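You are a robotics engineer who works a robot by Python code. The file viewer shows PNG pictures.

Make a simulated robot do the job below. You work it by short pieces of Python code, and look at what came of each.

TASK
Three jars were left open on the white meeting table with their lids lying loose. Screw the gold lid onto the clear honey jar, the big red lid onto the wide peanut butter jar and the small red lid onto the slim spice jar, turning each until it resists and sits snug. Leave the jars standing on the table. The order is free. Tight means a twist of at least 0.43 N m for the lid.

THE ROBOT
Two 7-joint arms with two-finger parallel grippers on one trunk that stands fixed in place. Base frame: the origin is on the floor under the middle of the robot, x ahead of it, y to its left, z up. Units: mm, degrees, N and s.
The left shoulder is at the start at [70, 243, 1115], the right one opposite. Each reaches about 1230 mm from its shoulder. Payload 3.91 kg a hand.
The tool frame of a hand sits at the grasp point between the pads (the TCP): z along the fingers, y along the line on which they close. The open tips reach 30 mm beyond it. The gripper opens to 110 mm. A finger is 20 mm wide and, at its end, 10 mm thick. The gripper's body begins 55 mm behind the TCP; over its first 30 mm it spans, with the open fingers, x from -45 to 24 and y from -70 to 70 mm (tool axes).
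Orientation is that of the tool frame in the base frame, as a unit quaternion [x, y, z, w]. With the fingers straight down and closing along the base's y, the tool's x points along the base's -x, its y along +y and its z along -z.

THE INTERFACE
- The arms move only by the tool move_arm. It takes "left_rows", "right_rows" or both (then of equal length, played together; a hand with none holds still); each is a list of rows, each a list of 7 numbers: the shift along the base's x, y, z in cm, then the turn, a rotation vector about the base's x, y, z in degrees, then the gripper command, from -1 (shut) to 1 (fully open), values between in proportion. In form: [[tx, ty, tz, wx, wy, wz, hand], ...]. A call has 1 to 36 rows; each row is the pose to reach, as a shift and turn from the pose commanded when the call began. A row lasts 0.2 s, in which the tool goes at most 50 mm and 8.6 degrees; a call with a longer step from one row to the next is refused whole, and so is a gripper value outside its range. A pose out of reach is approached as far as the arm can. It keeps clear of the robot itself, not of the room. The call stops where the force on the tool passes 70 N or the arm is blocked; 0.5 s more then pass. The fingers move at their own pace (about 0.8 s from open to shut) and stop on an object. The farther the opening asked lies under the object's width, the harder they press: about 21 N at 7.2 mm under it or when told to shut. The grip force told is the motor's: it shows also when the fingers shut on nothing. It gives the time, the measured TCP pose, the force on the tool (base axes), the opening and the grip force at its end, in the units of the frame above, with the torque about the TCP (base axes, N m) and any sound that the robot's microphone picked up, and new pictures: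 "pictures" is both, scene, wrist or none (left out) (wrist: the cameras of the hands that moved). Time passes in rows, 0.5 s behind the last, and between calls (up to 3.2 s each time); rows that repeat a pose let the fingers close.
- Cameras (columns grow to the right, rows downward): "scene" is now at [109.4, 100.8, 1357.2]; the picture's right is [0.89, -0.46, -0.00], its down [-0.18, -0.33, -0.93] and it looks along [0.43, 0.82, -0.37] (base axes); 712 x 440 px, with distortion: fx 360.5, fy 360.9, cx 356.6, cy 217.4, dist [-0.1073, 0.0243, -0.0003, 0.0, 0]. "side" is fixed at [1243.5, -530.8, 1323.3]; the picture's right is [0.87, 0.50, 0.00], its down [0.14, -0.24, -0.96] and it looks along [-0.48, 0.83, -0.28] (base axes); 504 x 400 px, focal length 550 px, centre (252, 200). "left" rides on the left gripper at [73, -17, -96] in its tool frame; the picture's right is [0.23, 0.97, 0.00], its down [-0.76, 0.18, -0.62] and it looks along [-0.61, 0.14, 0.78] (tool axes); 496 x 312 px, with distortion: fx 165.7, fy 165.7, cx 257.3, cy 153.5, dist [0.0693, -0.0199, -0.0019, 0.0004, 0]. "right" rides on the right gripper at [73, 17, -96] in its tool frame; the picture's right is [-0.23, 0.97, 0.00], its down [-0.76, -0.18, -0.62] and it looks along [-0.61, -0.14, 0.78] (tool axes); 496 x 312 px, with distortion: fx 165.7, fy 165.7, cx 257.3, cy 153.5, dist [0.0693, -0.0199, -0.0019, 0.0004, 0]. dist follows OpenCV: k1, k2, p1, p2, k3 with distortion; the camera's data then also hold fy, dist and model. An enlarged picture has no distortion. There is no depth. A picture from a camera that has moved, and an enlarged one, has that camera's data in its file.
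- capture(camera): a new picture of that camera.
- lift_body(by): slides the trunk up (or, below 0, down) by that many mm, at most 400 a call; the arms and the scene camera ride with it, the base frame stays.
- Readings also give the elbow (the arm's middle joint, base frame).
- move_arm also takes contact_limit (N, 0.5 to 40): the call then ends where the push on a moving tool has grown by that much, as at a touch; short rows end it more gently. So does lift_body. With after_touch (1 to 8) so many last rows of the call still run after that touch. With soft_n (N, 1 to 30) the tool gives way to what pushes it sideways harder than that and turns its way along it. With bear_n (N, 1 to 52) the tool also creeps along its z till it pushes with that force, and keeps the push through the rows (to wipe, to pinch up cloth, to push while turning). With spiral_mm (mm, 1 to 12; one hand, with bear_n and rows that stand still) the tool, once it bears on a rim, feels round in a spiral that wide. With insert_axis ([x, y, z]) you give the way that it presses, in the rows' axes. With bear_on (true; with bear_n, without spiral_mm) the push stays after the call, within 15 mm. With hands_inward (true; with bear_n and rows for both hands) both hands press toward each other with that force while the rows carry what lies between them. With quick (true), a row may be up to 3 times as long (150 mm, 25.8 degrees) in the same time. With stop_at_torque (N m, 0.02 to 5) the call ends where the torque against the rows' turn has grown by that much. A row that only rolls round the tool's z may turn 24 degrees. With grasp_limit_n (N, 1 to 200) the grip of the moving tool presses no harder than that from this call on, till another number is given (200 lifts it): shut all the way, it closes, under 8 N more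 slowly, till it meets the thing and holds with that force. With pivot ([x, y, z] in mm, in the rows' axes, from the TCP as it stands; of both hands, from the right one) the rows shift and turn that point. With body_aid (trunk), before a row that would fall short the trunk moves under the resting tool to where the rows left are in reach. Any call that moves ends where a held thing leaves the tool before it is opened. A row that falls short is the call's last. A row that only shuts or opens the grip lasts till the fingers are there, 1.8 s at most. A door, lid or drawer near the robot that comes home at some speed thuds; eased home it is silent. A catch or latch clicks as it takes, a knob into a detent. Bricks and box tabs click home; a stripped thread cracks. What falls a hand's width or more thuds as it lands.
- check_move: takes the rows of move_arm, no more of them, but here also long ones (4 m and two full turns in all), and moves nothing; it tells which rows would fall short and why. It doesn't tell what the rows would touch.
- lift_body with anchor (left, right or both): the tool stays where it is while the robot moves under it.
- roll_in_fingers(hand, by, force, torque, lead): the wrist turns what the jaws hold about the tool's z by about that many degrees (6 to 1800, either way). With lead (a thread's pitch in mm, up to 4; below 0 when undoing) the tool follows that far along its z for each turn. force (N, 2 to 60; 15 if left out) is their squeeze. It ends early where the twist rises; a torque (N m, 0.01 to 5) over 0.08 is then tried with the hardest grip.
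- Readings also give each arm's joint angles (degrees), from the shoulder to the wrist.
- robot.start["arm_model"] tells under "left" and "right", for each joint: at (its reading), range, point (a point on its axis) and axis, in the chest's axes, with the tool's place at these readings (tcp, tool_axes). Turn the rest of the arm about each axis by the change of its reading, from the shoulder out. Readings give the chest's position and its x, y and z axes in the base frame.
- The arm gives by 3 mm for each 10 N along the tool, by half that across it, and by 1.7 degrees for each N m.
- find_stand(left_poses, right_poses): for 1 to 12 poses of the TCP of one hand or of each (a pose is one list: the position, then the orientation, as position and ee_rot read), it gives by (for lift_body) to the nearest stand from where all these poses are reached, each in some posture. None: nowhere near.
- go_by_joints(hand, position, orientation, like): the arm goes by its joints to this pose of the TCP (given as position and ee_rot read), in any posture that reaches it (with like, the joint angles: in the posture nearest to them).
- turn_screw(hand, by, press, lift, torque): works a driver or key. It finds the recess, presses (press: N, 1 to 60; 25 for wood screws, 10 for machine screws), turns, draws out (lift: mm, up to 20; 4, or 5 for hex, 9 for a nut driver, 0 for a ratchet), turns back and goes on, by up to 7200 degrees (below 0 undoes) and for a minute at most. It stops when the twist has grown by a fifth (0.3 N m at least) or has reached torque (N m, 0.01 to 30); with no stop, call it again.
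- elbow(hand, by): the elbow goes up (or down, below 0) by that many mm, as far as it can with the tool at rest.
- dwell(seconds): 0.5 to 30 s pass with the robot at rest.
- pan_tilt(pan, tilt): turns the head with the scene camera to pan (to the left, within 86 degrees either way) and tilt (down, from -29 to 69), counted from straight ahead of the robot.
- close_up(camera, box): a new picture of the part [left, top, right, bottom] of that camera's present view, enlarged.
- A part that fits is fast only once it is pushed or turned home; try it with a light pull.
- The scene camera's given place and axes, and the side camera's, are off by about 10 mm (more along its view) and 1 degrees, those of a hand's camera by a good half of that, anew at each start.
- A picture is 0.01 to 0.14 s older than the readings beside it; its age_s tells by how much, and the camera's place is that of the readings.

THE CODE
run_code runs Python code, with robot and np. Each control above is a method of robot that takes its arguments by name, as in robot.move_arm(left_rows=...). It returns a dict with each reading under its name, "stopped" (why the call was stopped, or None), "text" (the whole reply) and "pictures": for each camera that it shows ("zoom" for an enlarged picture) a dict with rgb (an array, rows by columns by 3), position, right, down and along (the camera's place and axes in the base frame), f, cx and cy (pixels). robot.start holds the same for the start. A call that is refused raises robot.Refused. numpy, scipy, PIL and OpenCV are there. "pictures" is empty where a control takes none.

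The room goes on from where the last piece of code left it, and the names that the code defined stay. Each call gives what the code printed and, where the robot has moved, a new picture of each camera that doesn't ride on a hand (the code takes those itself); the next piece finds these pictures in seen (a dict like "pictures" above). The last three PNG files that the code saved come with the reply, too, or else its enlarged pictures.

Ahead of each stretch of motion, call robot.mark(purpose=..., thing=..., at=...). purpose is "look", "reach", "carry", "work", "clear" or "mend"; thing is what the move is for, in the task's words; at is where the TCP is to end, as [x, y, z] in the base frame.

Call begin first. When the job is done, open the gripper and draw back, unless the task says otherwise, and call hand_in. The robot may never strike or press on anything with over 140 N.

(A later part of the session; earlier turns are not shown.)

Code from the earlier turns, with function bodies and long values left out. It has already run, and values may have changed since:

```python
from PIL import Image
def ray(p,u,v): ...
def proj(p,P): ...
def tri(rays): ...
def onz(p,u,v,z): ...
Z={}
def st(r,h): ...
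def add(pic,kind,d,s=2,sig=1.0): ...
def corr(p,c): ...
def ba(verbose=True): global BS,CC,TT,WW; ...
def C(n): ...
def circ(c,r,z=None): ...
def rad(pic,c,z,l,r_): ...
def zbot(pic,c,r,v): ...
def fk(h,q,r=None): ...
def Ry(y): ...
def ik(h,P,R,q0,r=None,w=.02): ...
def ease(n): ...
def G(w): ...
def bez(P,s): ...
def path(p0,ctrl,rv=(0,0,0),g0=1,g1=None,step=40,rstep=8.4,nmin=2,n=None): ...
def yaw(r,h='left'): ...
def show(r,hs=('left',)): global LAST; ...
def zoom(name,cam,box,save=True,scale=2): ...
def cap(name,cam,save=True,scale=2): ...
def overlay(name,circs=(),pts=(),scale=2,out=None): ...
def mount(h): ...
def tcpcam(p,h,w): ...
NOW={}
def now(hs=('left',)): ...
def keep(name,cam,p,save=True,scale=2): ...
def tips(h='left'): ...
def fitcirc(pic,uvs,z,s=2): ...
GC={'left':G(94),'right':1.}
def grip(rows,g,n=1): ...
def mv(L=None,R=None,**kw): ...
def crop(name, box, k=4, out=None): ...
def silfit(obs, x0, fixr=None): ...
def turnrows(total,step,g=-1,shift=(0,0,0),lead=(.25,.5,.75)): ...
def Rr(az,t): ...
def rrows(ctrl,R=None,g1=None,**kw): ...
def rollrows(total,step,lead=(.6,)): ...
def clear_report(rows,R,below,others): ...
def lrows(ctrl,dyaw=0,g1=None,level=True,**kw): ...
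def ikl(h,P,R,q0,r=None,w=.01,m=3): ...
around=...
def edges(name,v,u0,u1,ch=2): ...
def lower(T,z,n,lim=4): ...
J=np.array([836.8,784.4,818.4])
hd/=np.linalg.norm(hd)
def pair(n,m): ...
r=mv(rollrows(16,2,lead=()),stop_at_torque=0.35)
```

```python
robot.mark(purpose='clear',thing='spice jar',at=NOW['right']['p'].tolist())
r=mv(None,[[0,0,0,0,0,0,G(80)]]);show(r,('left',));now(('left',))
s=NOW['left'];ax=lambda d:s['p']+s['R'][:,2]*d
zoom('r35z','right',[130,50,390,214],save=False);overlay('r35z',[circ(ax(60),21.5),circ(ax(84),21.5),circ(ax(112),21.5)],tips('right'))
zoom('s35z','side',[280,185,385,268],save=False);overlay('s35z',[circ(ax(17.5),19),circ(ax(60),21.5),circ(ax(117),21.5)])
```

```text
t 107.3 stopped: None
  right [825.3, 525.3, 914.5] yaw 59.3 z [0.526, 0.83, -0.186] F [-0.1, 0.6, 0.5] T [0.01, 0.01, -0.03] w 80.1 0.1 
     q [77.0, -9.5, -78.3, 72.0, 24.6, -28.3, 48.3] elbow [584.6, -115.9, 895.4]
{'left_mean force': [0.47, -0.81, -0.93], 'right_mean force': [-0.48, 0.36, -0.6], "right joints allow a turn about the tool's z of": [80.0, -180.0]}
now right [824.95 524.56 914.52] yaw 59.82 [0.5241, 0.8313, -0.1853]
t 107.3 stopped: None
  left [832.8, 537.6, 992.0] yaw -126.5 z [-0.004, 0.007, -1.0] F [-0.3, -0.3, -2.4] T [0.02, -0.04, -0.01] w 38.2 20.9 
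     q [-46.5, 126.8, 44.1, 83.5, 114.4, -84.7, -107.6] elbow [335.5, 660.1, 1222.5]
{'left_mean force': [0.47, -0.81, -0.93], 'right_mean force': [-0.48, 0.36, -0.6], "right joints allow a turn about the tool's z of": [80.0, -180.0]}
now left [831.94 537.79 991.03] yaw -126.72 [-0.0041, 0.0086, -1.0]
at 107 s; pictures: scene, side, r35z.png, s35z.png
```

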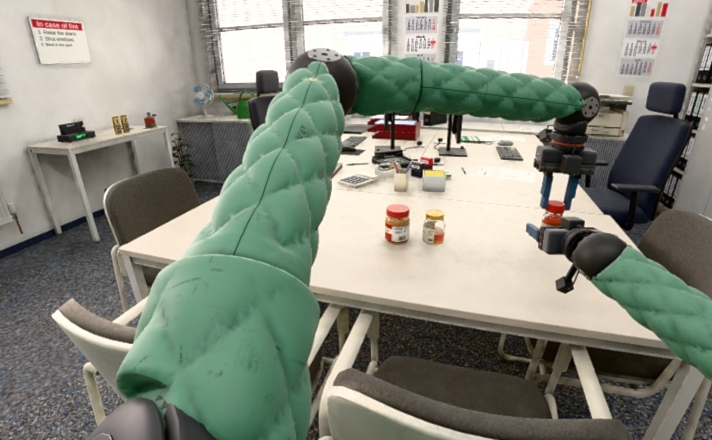

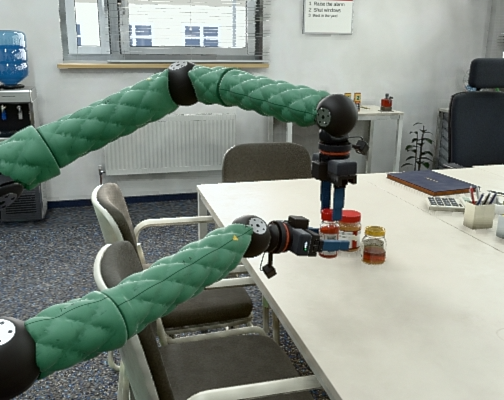

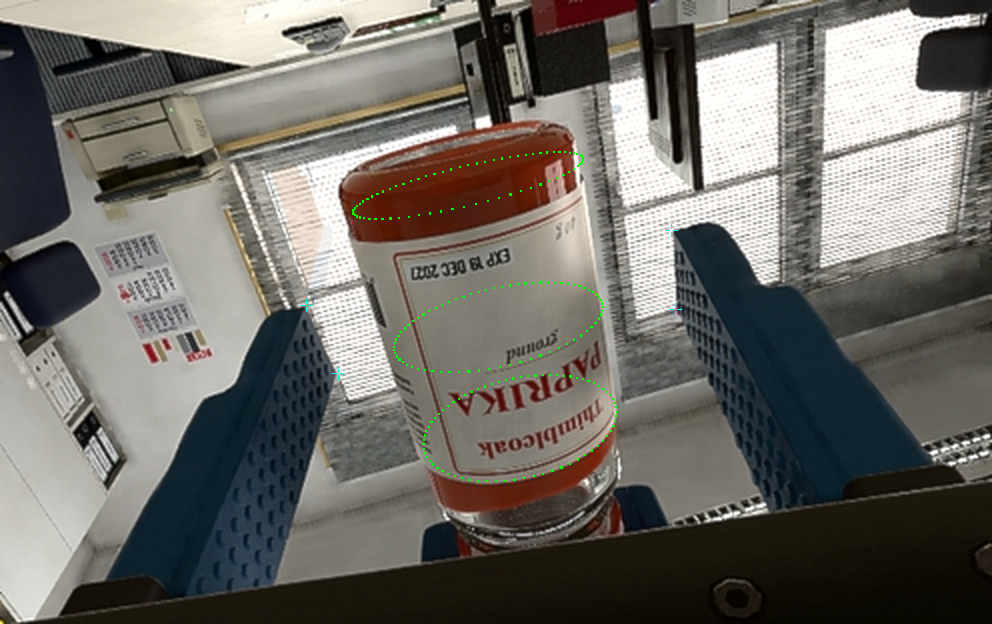

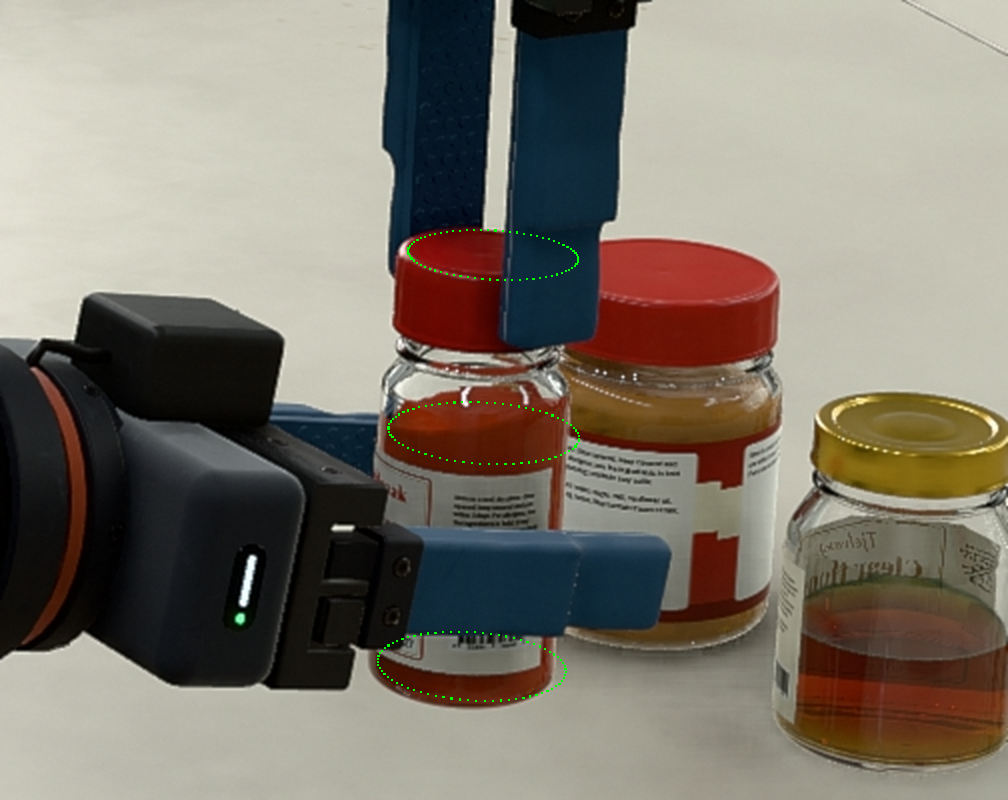

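```python
p=NOW['left']['p'];H=np.array([838,785,840.])
Lw=lrows([p+150*hd,[H[0]+5,H[1]-15,985],[H[0],H[1],851]],dyaw=11,step=36,level=.7)
pr=NOW['right']['p'];Rw=rrows([pr-70*hd+[0,0,45]],g1=1,n=len(Lw))
clear_report(Lw,23.5,120.5,{'pb':40,'honey':35});c=robot.check_move(left_rows=Lw,right_rows=Rw)['text'];print(c)
if c.startswith('every'):
    robot.mark(purpose='carry',thing='spice jar',at=H.tolist())
    r=mv(Lw,Rw)
    if not r['stopped']:
        d=NOW['left']['p'][2]-833
        r=mv([[0,0,-float(z)/10,0,0,0,-1] for z in np.linspace(0,d,7)[1:]],contact_limit=3.5)
zoom('s36z','side',around('side',J-[0,0,25],84));zoom('c36z','scene',around('scene',J-[0,0,15],118));
```

```text
[835.98 545.01 991.02] bottom 871 fingers 15 {'pb': 390, 'honey': 319}
[843.46 559.78 990.95] bottom 870 fingers 15 {'pb': 378, 'honey': 305}
[853.04 582.68 990.58] bottom 870 fingers 24 {'pb': 359, 'honey': 283}
[862.38 614.39 989.18] bottom 869 fingers 47 {'pb': 333, 'honey': 253}
[867.34 646.93 985.94] bottom 865 fingers 74 {'pb': 305, 'honey': 221}
[867.74 679.39 979.63] bottom 859 fingers 101 {'pb': 276, 'honey': 189}
[863.9  710.33 968.69] bottom 848 fingers 126 {'pb': 246, 'honey': 158}
[857.04 737.73 951.59] bottom 831 fingers 148 {'pb': 219, 'honey': 130}
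[849.27 759.37 927.9 ] bottom 807 fingers 166 {'pb': 197, 'honey': 107}
[842.84 774.12 899.06] bottom 779 fingers 179 {'pb': 181, 'honey': 92}
[839.66 781.01 875.44] bottom 755 fingers 185 {'pb': 173, 'honey': 84}
[838.39 783.95 859.2 ] bottom 739 fingers 187 {'pb': 170, 'honey': 81}
[838. 785. 851.] bottom 730 fingers 188 {'pb': 169, 'honey': 80}
every row is in reach
t 110.5 stopped: None
  left [838.6, 783.9, 852.0] yaw -116.0 z [-0.001, 0.006, -1.0] F [0.0, 0.7, -1.3] T [0.01, 0.01, -0.01] w 38.2 21.4 
     q [-56.3, 122.8, 34.7, 62.2, 117.6, -76.0, -122.8] elbow [348.6, 686.2, 1155.5]
  right [791.1, 465.4, 959.3] yaw 60.8 z [0.498, 0.848, -0.181] F [0.8, 0.1, 0.1] T [-0.04, 0.0, -0.01] w 108.2 0.1 
     q [78.4, -2.1, -76.8, 84.8, 27.4, -33.0, 48.4] elbow [600.0, -186.3, 906.4]
{"left joints allow a turn about the tool's z of": [50.0, -310.0], "right joints allow a turn about the tool's z of": [100.0, -200.0]}
now left [837.75 785.15 851.15] yaw -116.08 [0.0009, 0.0047, -1.0]
now right [790.81 463.95 960.36] yaw 61.03 [0.5006, 0.8473, -0.1774]
t 112.3 stopped: stopped in row 6 (left hand): the force on the tool changed by as much as was asked; the commanded pose now lies on the row's line, as far along as the tool got
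  left [839.2, 785.9, 839.3] yaw -116.0 z [-0.001, 0.006, -1.0] F [0.3, 0.4, -0.5] T [0.02, 0.01, 0.01] w 38.2 20.5 
     q [-57.2, 122.8, 34.8, 62.3, 117.6, -75.2, -122.8] elbow [348.2, 689.0, 1149.9]
{"left joints allow a turn about the tool's z of": [50.0, -310.0], 'stopped in row 6 (left hand)': "the force on the tool changed by as much as was asked; the commanded pose now lies on the row's line, as far along as the tool got"}
now left [839.19 783.87 840.42] yaw -115.99 [0.0001, 0.0051, -1.0]
at 112 s; pictures: scene, side, s36z.png, c36z.png
```

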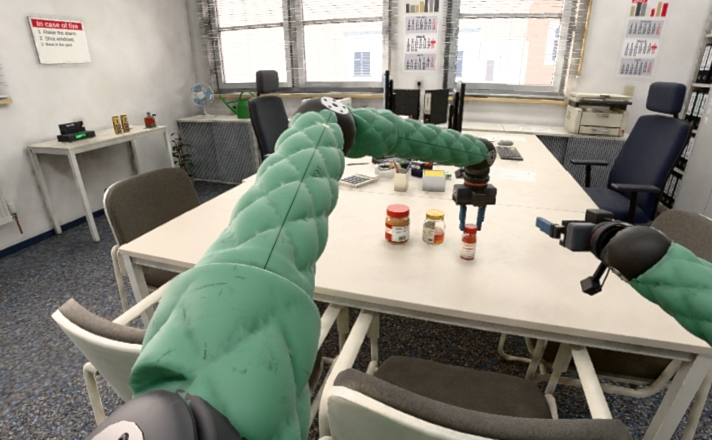

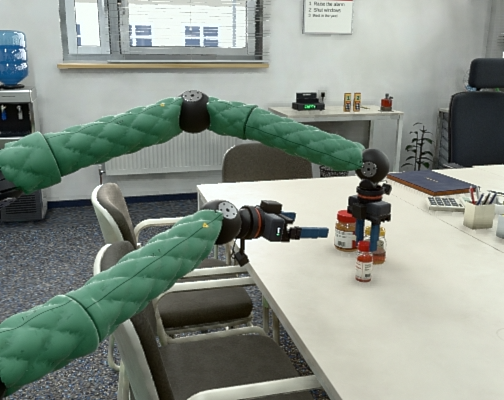

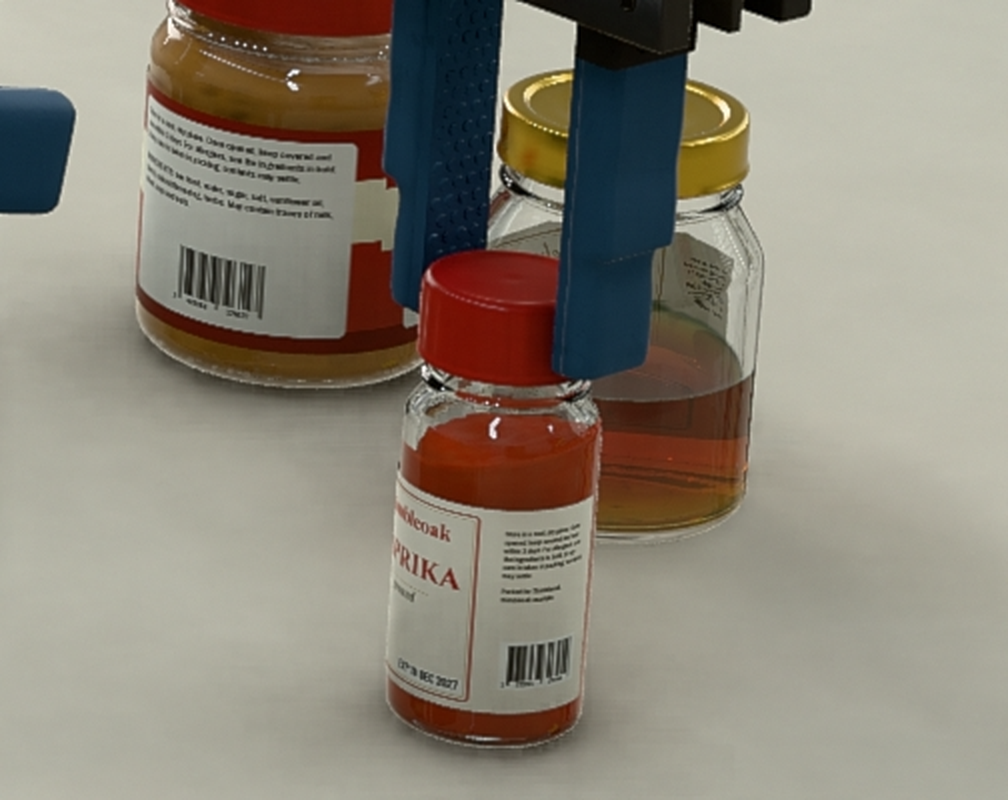

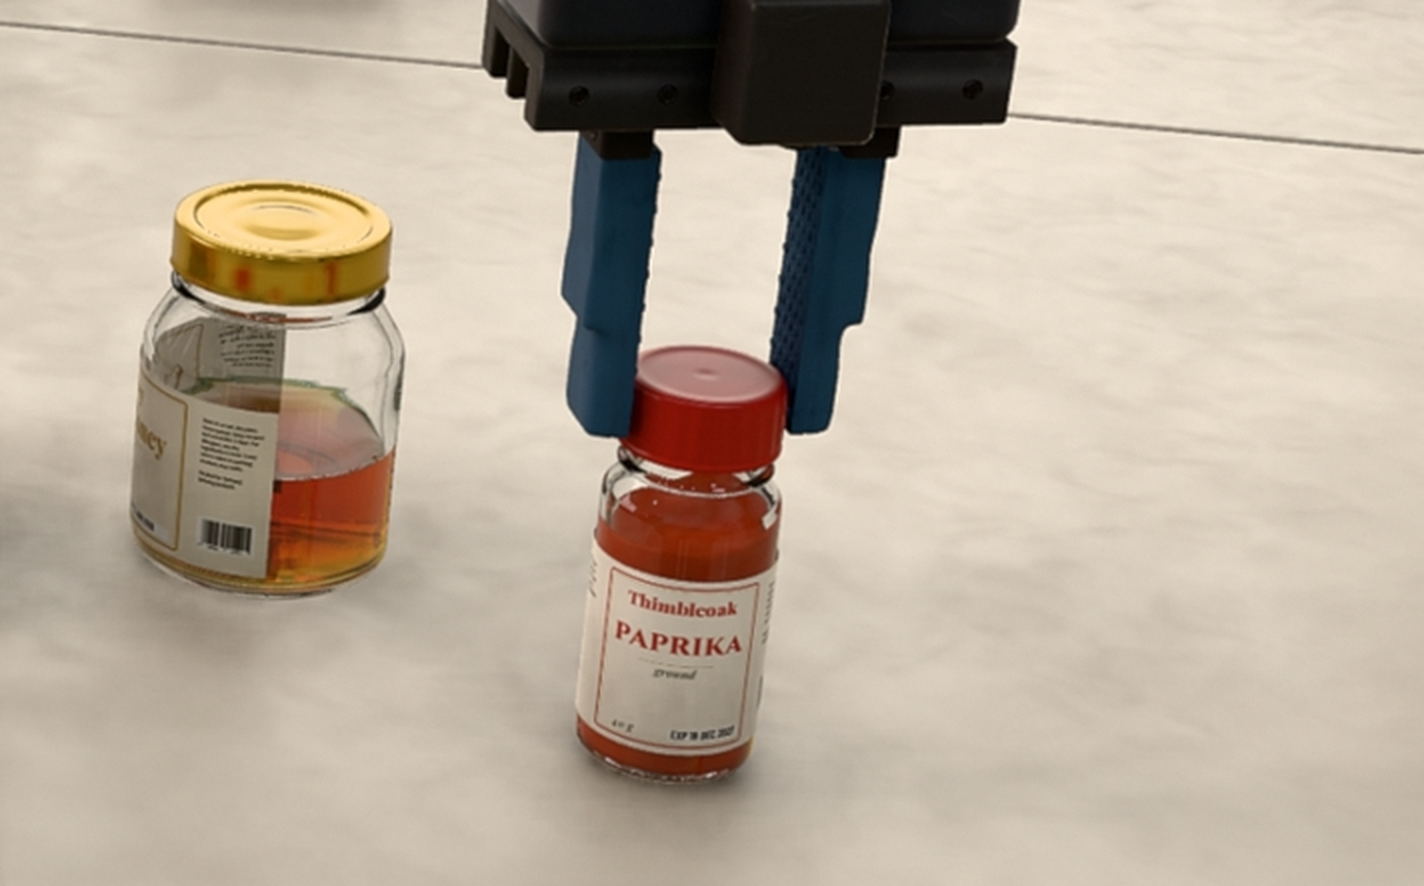

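```python
p=NOW['left']['p'];E=p+[-80,-30,140]
robot.mark(purpose='clear',thing='small red lid',at=E.tolist())
GC['left']=G(62)
r=mv([[0,0,0,0,0,0,G(62)]]+lrows([p+[0,0,100],E],g1=1,step=36,level=0))
zoom('s37z','side',[320,205,412,285]);zoom('c37z','scene',[375,195,493,268]);
```

```text
t 114.6 stopped: None
  left [759.1, 755.3, 978.3] yaw -115.6 z [0.001, -0.002, -1.0] F [-0.4, -0.2, -0.4] T [-0.01, -0.03, 0.02] w 109.4 0.1 
     q [-37.2, 115.8, 32.3, 76.5, 111.3, -87.0, -114.8] elbow [248.0, 722.2, 1189.7]
{"left joints allow a turn about the tool's z of": [50.0, -310.0]}
now left [758.67 754.62 978.12] yaw -115.73 [-0.0005, -0.0029, -1.0]
at 115 s; pictures: scene, side, s37z.png, c37z.png
```

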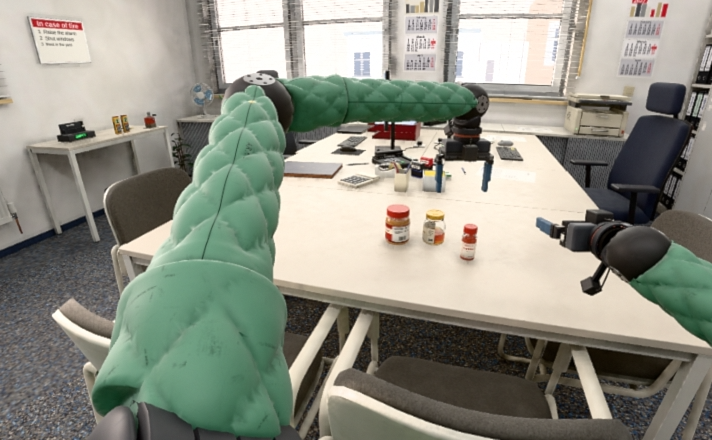

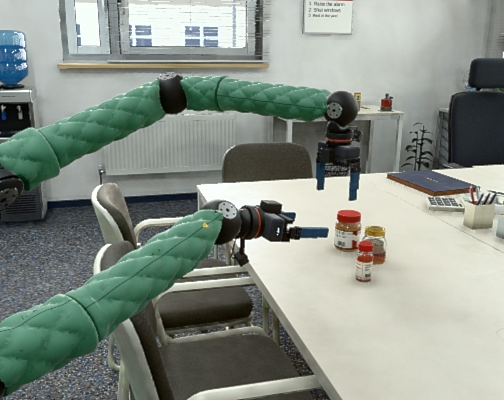

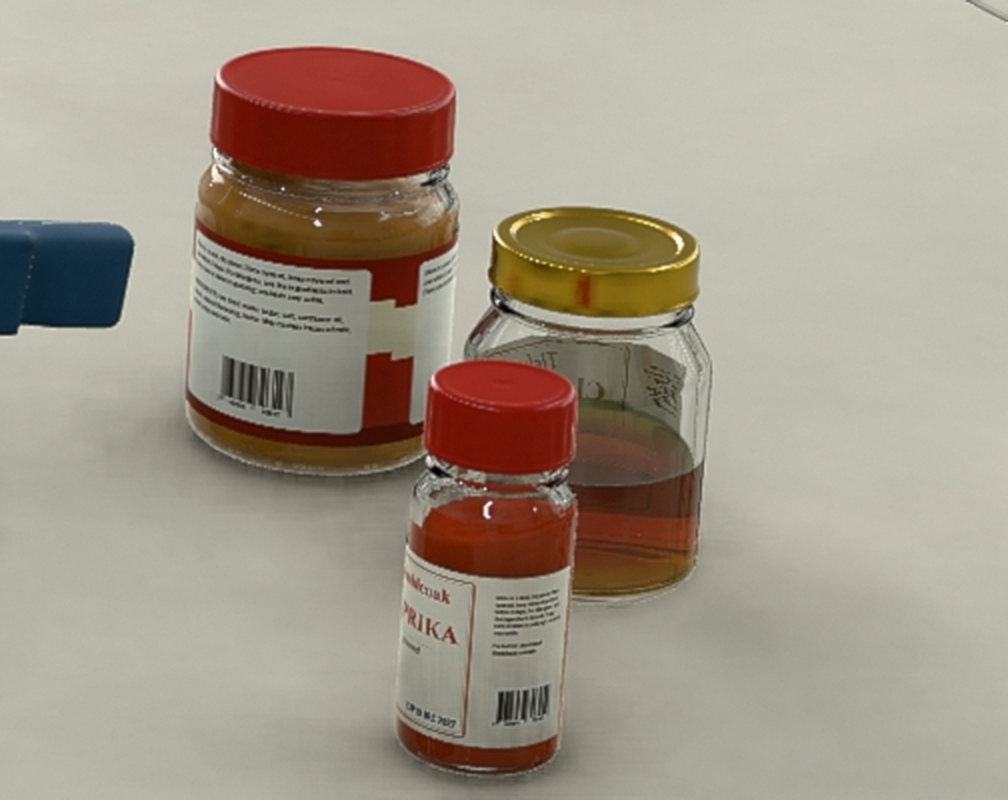

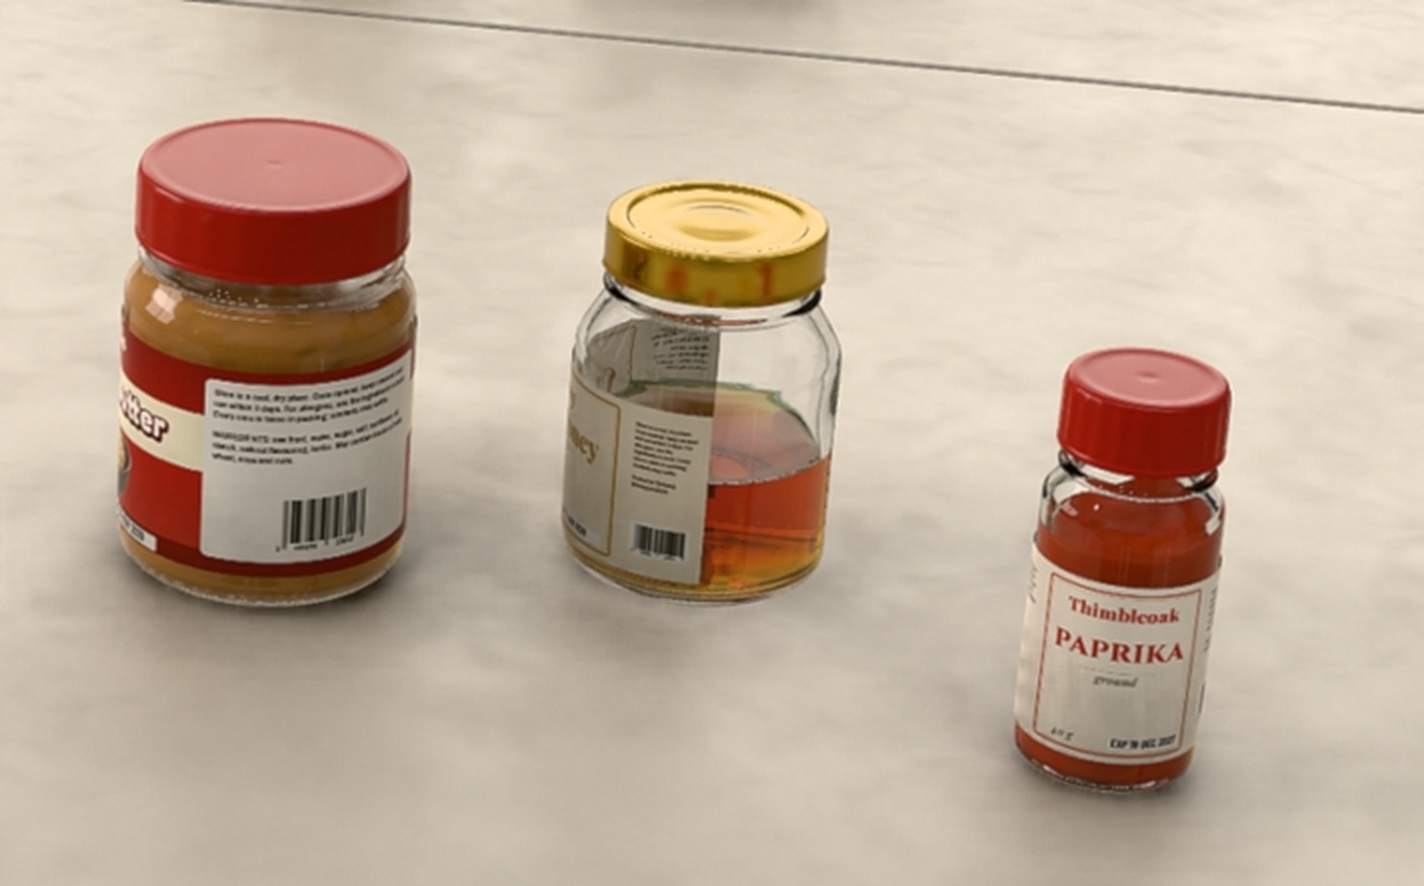

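Request:
hand_in()

```text
Handed in.
```

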